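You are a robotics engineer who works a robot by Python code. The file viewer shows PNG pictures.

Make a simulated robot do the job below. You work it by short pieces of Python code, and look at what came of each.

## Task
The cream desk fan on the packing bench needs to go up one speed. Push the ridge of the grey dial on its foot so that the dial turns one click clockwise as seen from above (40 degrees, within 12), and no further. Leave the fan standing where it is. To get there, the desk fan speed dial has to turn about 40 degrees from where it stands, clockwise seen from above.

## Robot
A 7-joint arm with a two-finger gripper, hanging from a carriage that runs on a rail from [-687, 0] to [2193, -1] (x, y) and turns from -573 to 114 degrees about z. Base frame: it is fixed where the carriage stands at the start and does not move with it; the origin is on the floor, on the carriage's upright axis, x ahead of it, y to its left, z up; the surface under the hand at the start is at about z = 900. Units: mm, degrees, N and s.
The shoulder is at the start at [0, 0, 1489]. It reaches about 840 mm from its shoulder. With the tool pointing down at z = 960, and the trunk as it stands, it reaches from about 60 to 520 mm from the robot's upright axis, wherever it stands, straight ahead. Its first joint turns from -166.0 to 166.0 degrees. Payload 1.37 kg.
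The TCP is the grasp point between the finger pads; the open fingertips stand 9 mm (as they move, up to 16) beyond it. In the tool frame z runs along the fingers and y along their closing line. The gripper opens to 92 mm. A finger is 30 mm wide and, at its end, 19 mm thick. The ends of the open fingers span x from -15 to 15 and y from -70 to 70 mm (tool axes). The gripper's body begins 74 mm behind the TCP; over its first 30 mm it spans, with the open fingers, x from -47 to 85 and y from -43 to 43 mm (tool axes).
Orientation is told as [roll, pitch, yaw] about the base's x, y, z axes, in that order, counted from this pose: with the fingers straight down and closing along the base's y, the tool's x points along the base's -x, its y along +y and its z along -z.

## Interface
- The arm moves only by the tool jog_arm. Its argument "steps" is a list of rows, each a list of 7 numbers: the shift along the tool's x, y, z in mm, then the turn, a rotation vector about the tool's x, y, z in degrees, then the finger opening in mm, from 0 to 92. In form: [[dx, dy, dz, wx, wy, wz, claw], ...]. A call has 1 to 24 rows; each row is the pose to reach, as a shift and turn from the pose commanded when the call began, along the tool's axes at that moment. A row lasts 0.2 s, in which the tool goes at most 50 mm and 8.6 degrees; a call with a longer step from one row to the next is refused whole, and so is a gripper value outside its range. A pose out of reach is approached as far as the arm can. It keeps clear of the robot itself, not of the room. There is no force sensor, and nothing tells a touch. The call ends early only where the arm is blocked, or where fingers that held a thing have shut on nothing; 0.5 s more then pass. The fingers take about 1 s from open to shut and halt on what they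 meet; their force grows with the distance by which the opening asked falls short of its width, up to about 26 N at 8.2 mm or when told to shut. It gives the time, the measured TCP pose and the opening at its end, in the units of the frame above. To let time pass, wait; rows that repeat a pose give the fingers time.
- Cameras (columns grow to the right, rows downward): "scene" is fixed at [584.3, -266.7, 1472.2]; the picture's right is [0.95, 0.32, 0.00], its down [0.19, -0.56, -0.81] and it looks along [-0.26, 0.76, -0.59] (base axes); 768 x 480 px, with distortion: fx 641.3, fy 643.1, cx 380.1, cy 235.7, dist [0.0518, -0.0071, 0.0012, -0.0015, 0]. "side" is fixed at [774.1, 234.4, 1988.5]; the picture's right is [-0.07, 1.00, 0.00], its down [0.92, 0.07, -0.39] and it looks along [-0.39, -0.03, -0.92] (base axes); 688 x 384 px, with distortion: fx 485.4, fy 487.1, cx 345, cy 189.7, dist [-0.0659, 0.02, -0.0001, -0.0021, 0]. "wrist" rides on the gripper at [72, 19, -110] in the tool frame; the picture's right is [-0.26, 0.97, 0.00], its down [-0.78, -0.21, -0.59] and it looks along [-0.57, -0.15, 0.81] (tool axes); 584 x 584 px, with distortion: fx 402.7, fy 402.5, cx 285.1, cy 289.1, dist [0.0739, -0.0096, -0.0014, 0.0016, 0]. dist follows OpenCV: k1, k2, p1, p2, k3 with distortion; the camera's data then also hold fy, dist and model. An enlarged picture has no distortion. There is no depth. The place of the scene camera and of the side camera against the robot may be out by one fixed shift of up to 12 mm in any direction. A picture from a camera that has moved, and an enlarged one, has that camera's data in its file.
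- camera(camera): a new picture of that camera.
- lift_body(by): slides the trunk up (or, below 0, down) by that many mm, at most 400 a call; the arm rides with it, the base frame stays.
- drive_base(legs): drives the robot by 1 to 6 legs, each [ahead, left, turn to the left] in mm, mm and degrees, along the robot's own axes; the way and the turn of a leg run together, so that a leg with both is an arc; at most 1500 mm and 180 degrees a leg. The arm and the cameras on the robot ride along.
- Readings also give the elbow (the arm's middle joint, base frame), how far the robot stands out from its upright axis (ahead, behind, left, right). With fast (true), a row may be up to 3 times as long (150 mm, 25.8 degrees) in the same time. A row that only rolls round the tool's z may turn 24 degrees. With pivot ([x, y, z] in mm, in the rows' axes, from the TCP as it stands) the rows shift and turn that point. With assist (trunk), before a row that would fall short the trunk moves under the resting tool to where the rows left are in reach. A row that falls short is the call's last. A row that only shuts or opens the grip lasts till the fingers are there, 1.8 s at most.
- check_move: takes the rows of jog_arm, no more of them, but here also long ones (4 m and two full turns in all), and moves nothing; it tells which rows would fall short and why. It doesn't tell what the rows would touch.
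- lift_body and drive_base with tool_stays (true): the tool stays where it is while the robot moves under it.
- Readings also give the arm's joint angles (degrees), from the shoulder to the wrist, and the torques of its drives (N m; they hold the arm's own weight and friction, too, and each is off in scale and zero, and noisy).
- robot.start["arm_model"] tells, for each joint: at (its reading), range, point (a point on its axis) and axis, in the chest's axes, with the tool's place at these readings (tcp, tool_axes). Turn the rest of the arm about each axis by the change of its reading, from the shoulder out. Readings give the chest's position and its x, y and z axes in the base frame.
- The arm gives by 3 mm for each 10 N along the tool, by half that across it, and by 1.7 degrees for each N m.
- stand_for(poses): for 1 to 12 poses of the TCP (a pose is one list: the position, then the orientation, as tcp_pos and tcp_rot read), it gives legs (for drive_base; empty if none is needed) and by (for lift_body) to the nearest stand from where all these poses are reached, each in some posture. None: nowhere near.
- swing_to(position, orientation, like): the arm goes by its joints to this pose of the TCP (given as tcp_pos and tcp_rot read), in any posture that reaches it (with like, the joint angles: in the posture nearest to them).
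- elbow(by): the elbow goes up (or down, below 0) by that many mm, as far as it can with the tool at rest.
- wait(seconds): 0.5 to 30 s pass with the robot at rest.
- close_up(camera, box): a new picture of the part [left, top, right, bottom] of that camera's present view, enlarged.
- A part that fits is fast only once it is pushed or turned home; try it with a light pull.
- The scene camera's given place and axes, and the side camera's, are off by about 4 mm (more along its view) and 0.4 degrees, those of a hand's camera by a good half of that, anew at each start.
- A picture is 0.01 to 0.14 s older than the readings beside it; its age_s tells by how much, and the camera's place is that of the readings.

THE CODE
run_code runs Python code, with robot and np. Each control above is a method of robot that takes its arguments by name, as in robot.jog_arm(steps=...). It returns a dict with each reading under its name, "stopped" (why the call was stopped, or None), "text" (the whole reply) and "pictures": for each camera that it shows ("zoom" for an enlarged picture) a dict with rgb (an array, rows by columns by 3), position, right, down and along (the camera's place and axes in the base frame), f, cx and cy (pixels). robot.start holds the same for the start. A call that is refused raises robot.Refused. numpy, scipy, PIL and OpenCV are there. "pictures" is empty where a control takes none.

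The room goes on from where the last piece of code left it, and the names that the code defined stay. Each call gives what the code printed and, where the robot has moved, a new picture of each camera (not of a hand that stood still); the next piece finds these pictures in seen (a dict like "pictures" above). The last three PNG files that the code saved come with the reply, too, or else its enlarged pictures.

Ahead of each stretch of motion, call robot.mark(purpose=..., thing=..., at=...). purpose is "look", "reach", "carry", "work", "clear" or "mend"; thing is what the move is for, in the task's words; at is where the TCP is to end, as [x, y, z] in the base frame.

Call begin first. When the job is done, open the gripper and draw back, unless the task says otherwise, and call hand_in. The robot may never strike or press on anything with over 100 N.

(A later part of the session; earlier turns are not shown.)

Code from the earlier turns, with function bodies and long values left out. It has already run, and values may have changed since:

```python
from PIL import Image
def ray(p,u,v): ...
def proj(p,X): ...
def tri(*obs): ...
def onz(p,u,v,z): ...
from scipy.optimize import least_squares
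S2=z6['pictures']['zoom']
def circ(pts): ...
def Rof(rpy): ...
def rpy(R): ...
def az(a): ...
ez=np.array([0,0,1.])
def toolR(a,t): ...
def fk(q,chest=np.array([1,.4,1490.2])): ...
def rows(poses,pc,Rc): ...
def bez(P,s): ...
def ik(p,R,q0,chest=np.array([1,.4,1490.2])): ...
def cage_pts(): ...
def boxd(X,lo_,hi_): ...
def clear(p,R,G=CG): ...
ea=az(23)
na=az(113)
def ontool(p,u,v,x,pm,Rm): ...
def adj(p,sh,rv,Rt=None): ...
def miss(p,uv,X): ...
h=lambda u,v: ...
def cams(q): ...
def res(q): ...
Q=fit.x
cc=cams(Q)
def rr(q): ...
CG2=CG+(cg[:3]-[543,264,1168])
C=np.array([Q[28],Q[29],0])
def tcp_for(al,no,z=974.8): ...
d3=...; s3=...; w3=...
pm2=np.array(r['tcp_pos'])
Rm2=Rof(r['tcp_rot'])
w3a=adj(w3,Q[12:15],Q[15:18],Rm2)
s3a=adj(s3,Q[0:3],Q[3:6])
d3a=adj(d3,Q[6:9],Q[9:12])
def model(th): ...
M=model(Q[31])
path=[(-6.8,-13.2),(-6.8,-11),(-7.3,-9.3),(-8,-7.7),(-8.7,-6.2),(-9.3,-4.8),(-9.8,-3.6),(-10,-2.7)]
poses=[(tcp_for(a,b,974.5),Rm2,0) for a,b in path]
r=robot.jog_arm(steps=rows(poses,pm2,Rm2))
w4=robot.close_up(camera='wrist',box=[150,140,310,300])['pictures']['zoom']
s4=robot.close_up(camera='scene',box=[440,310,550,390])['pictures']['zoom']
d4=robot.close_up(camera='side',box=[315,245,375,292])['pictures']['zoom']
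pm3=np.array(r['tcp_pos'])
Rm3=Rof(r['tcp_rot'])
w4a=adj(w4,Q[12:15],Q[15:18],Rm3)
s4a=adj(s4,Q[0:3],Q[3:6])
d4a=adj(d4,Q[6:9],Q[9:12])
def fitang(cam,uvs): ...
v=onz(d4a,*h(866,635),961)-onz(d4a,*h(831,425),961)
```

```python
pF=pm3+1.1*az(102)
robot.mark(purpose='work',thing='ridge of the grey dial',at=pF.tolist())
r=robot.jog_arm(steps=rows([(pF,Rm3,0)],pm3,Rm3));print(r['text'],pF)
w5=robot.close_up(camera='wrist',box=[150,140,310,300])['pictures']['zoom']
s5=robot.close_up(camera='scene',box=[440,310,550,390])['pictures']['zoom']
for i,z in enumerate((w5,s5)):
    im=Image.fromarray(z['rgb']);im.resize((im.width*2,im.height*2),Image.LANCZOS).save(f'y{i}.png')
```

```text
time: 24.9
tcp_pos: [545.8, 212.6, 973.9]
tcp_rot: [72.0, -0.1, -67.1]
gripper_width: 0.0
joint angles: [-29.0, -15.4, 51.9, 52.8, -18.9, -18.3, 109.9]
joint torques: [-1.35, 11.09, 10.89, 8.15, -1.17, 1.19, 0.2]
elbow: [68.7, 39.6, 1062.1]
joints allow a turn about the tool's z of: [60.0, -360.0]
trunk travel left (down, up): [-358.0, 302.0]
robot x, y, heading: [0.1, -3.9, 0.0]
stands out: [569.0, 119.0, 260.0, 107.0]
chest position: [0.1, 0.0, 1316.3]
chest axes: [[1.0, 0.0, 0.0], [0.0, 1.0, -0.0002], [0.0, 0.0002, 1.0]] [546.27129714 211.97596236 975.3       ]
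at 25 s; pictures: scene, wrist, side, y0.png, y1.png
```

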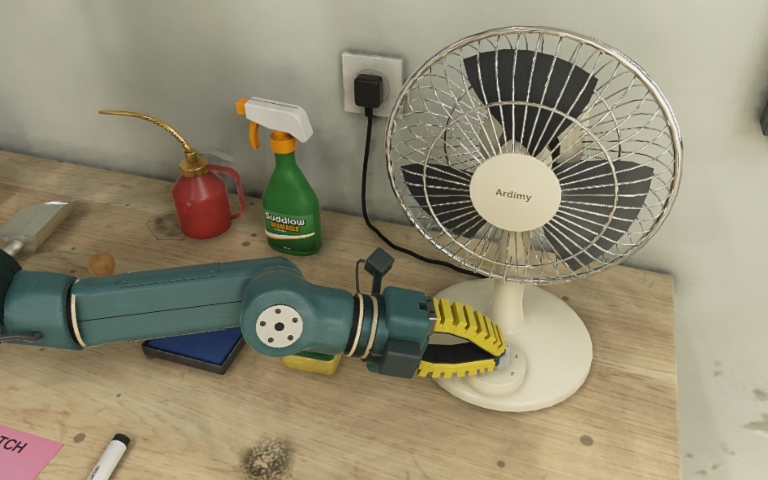

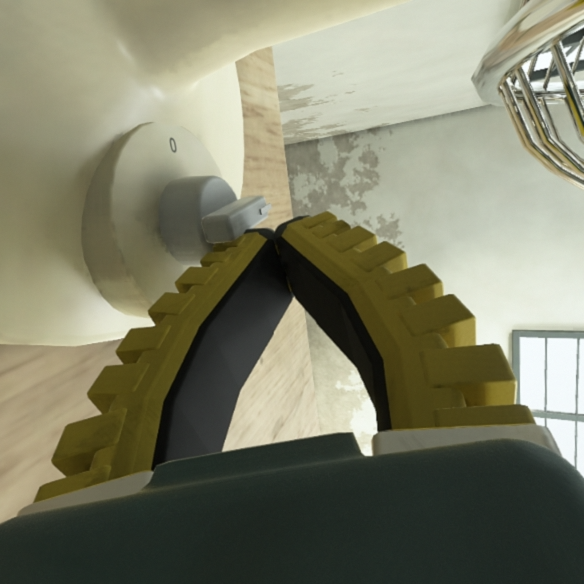

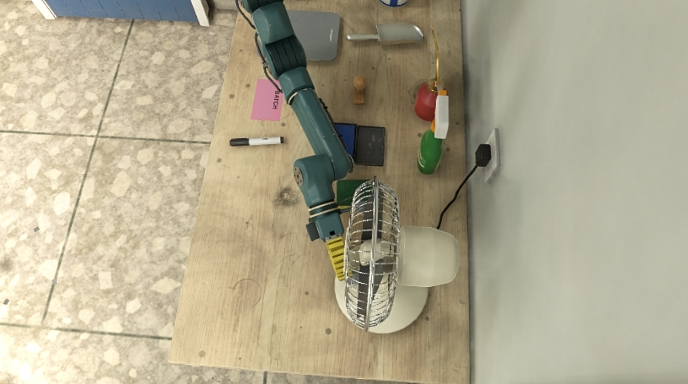

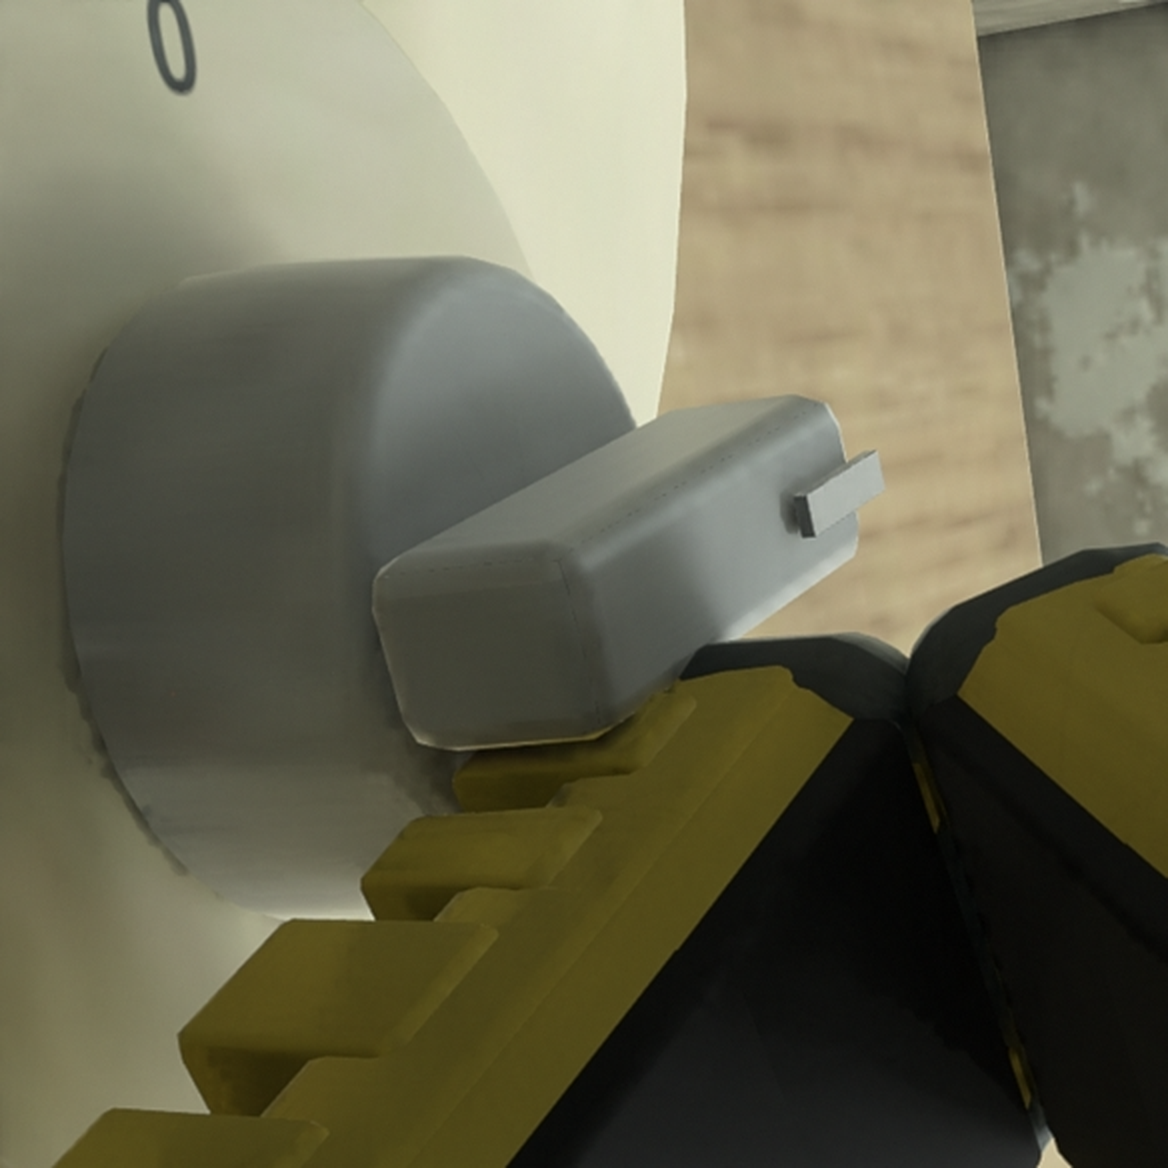

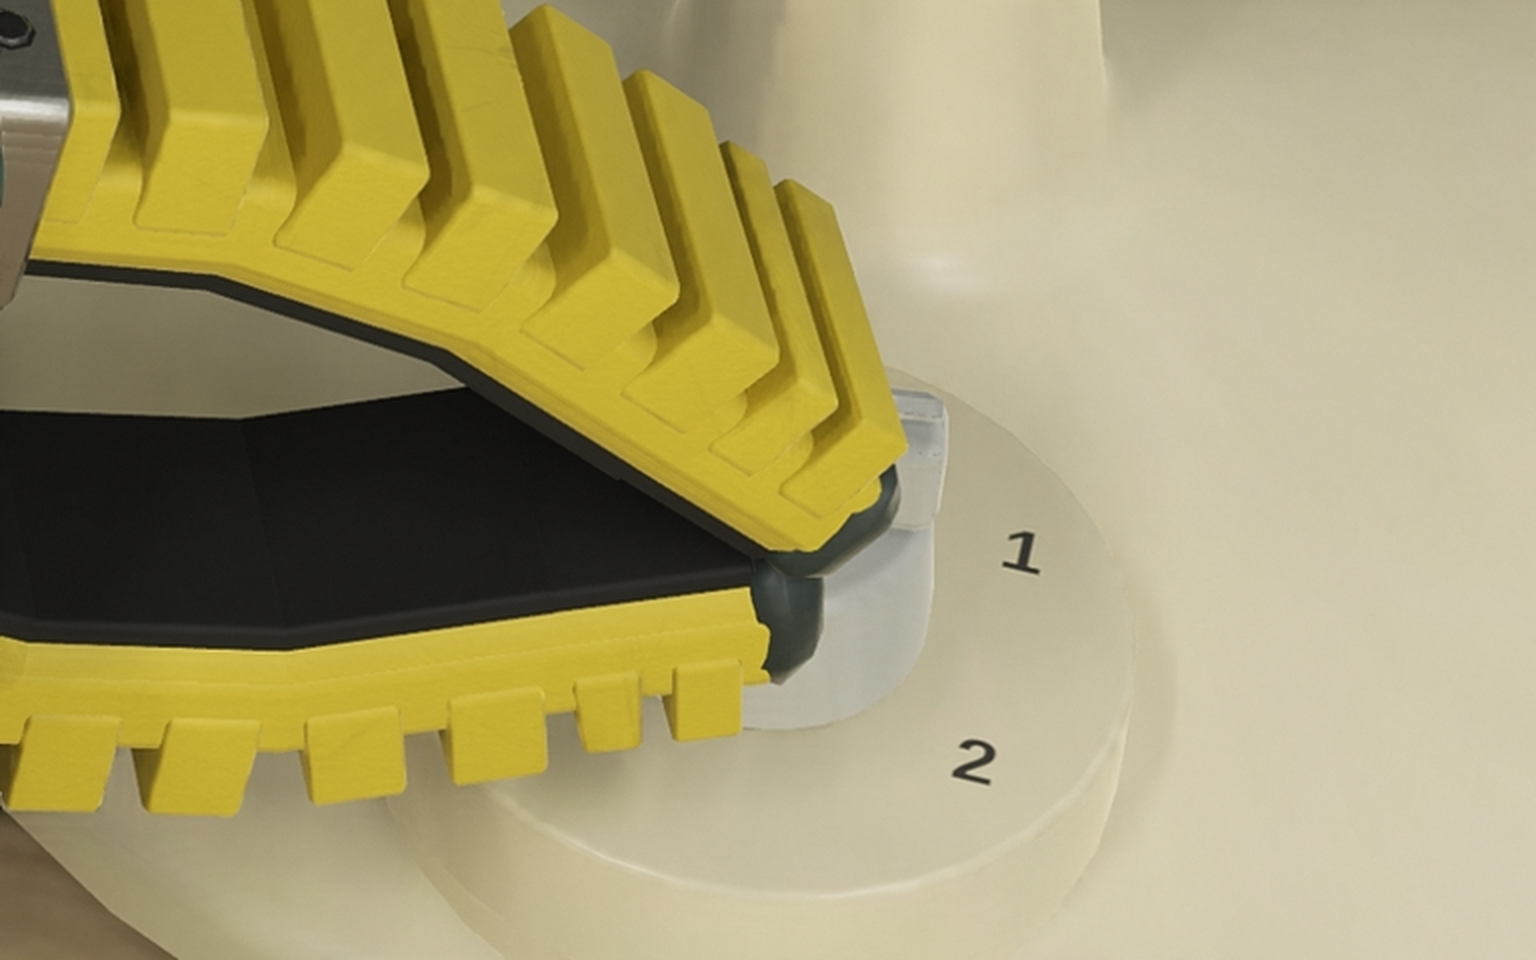

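```python
pm4=np.array(r['tcp_pos']);Rm4=Rof(r['tcp_rot'])
a5,_=fitang(adj(w5,Q[12:15],Q[15:18],Rm4),[(810,514),(880,469),(574,567),(610,704)]);print(a5,49.1-a5[0])
if abs(49.1-a5[0]-40)<4:
    pG=np.array([475,135,1025.])
    ctrl=[pm4,pm4+[0,-35,8],pG]
    poses=[(bez(ctrl,s),Rm4,g) for s,g in [(.07,0),(.2,0),(.36,0),(.52,0),(.66,20),(.78,40),(.88,60),(.96,78),(1,92)]]
    st=rows(poses,pm4,Rm4);ck=robot.check_move(steps=st)['text'];print(ck,[min(clear(p,R,CG2)) for p,R,g in poses])
    if 'every row' in ck:
        robot.mark(purpose='clear',thing='ridge of the grey dial',at=pG.tolist())
        r=robot.jog_arm(steps=st);print(r['text'])
        s6=robot.close_up(camera='scene',box=[468,330,524,380])['pictures']['zoom']
        Image.fromarray(np.vstack([S2['rgb'],s6['rgb']])).save('cmp.png')
```

```text
[ 8.6 -1.2  0.5] 40.5
every row is in reach [16, 18, 23, 30, 39, 49, 59, 68, 73]
time: 29.5
tcp_pos: [476.2, 134.5, 1026.2]
tcp_rot: [72.1, 0.0, -67.4]
gripper_width: 91.5
joint angles: [-23.1, -44.2, 68.1, 76.3, -0.9, -28.2, 91.0]
joint torques: [-0.81, 6.12, 10.53, 8.13, -1.16, 1.17, 0.18]
elbow: [-10.6, -3.5, 1079.0]
joints allow a turn about the tool's z of: [80.0, -260.0]
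trunk travel left (down, up): [-358.0, 302.0]
robot x, y, heading: [0.1, -3.9, 0.0]
stands out: [509.0, 182.0, 184.0, 114.0]
chest position: [0.2, 0.1, 1316.3]
chest axes: [[1.0, 0.0, 0.0001], [0.0, 1.0, 0.0], [-0.0001, 0.0, 1.0]]
at 30 s; pictures: scene, wrist, side, cmp.png
```

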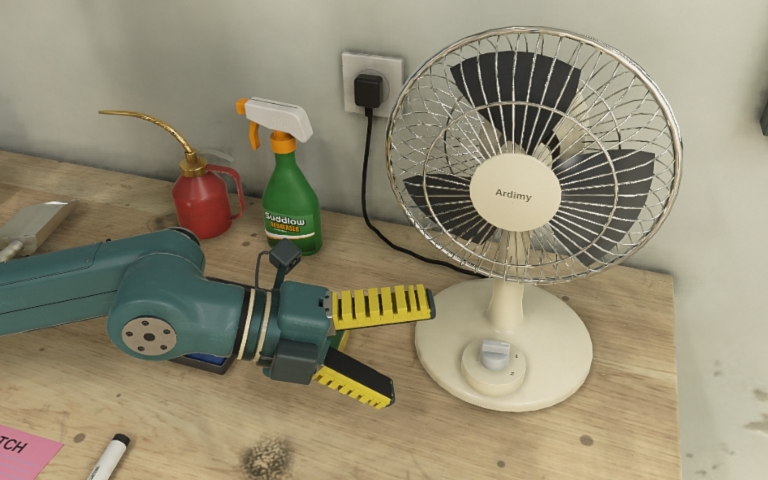

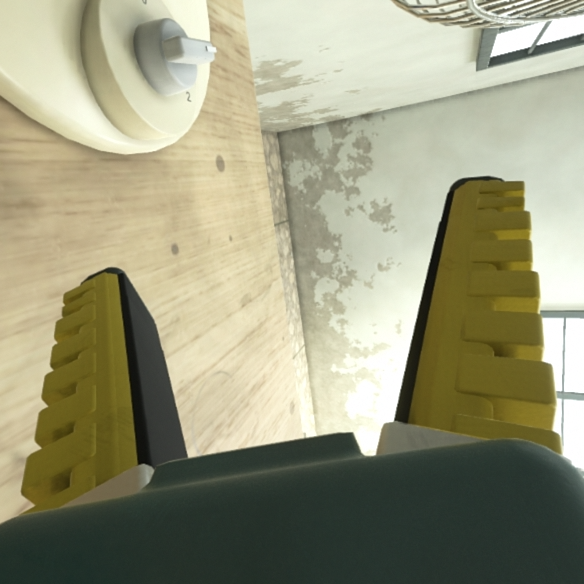

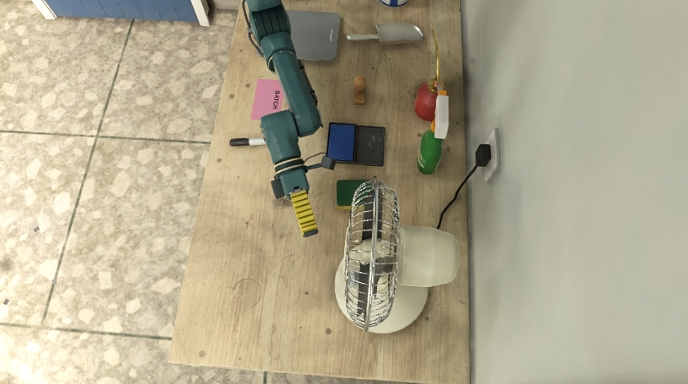

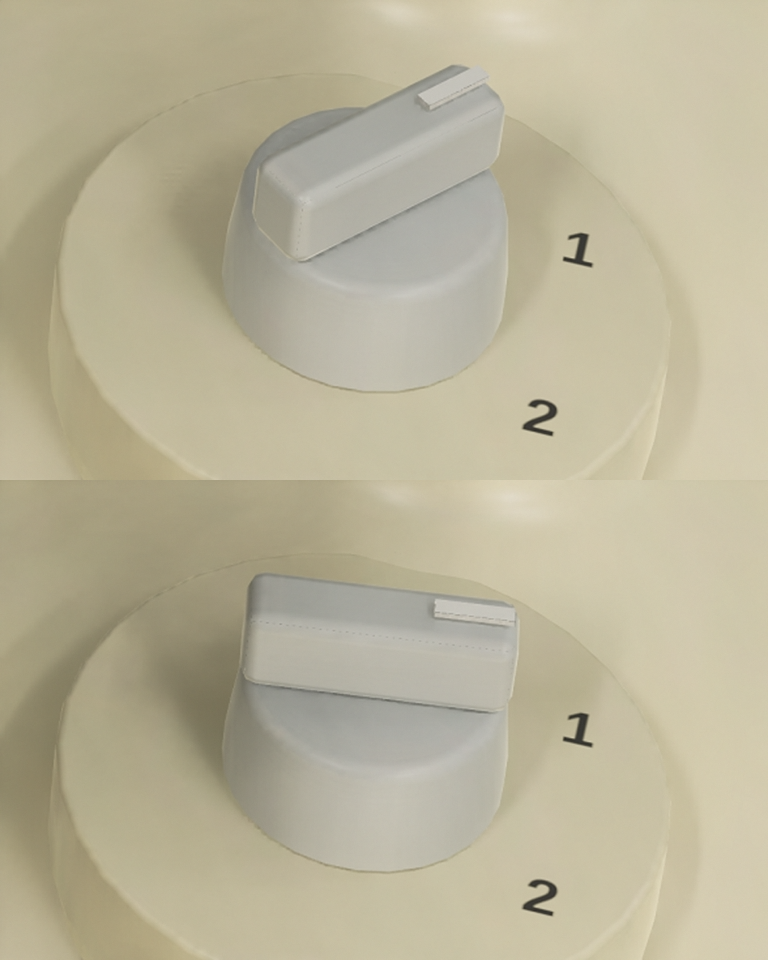

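```python
A=adj(S2,Q[0:3],Q[3:6]);B=adj(s6,Q[0:3],Q[3:6])
def ang(p,a,b,z):
    v=onz(p,*b,z)-onz(p,*a,z);return np.degrees(np.arctan2(v[1],v[0]))
b0=ang(A,(308,260),(494,167),951.5);b1=ang(B,(253,203),(498,232),951.5)
print(b0,b1,b0-b1)
```

```text
49.83889880092337 8.841814560191649 40.997084240731716
at 30 s; pictures: none, as the robot has not moved
```

Request:
hand_in()

```text
Handed in.
```

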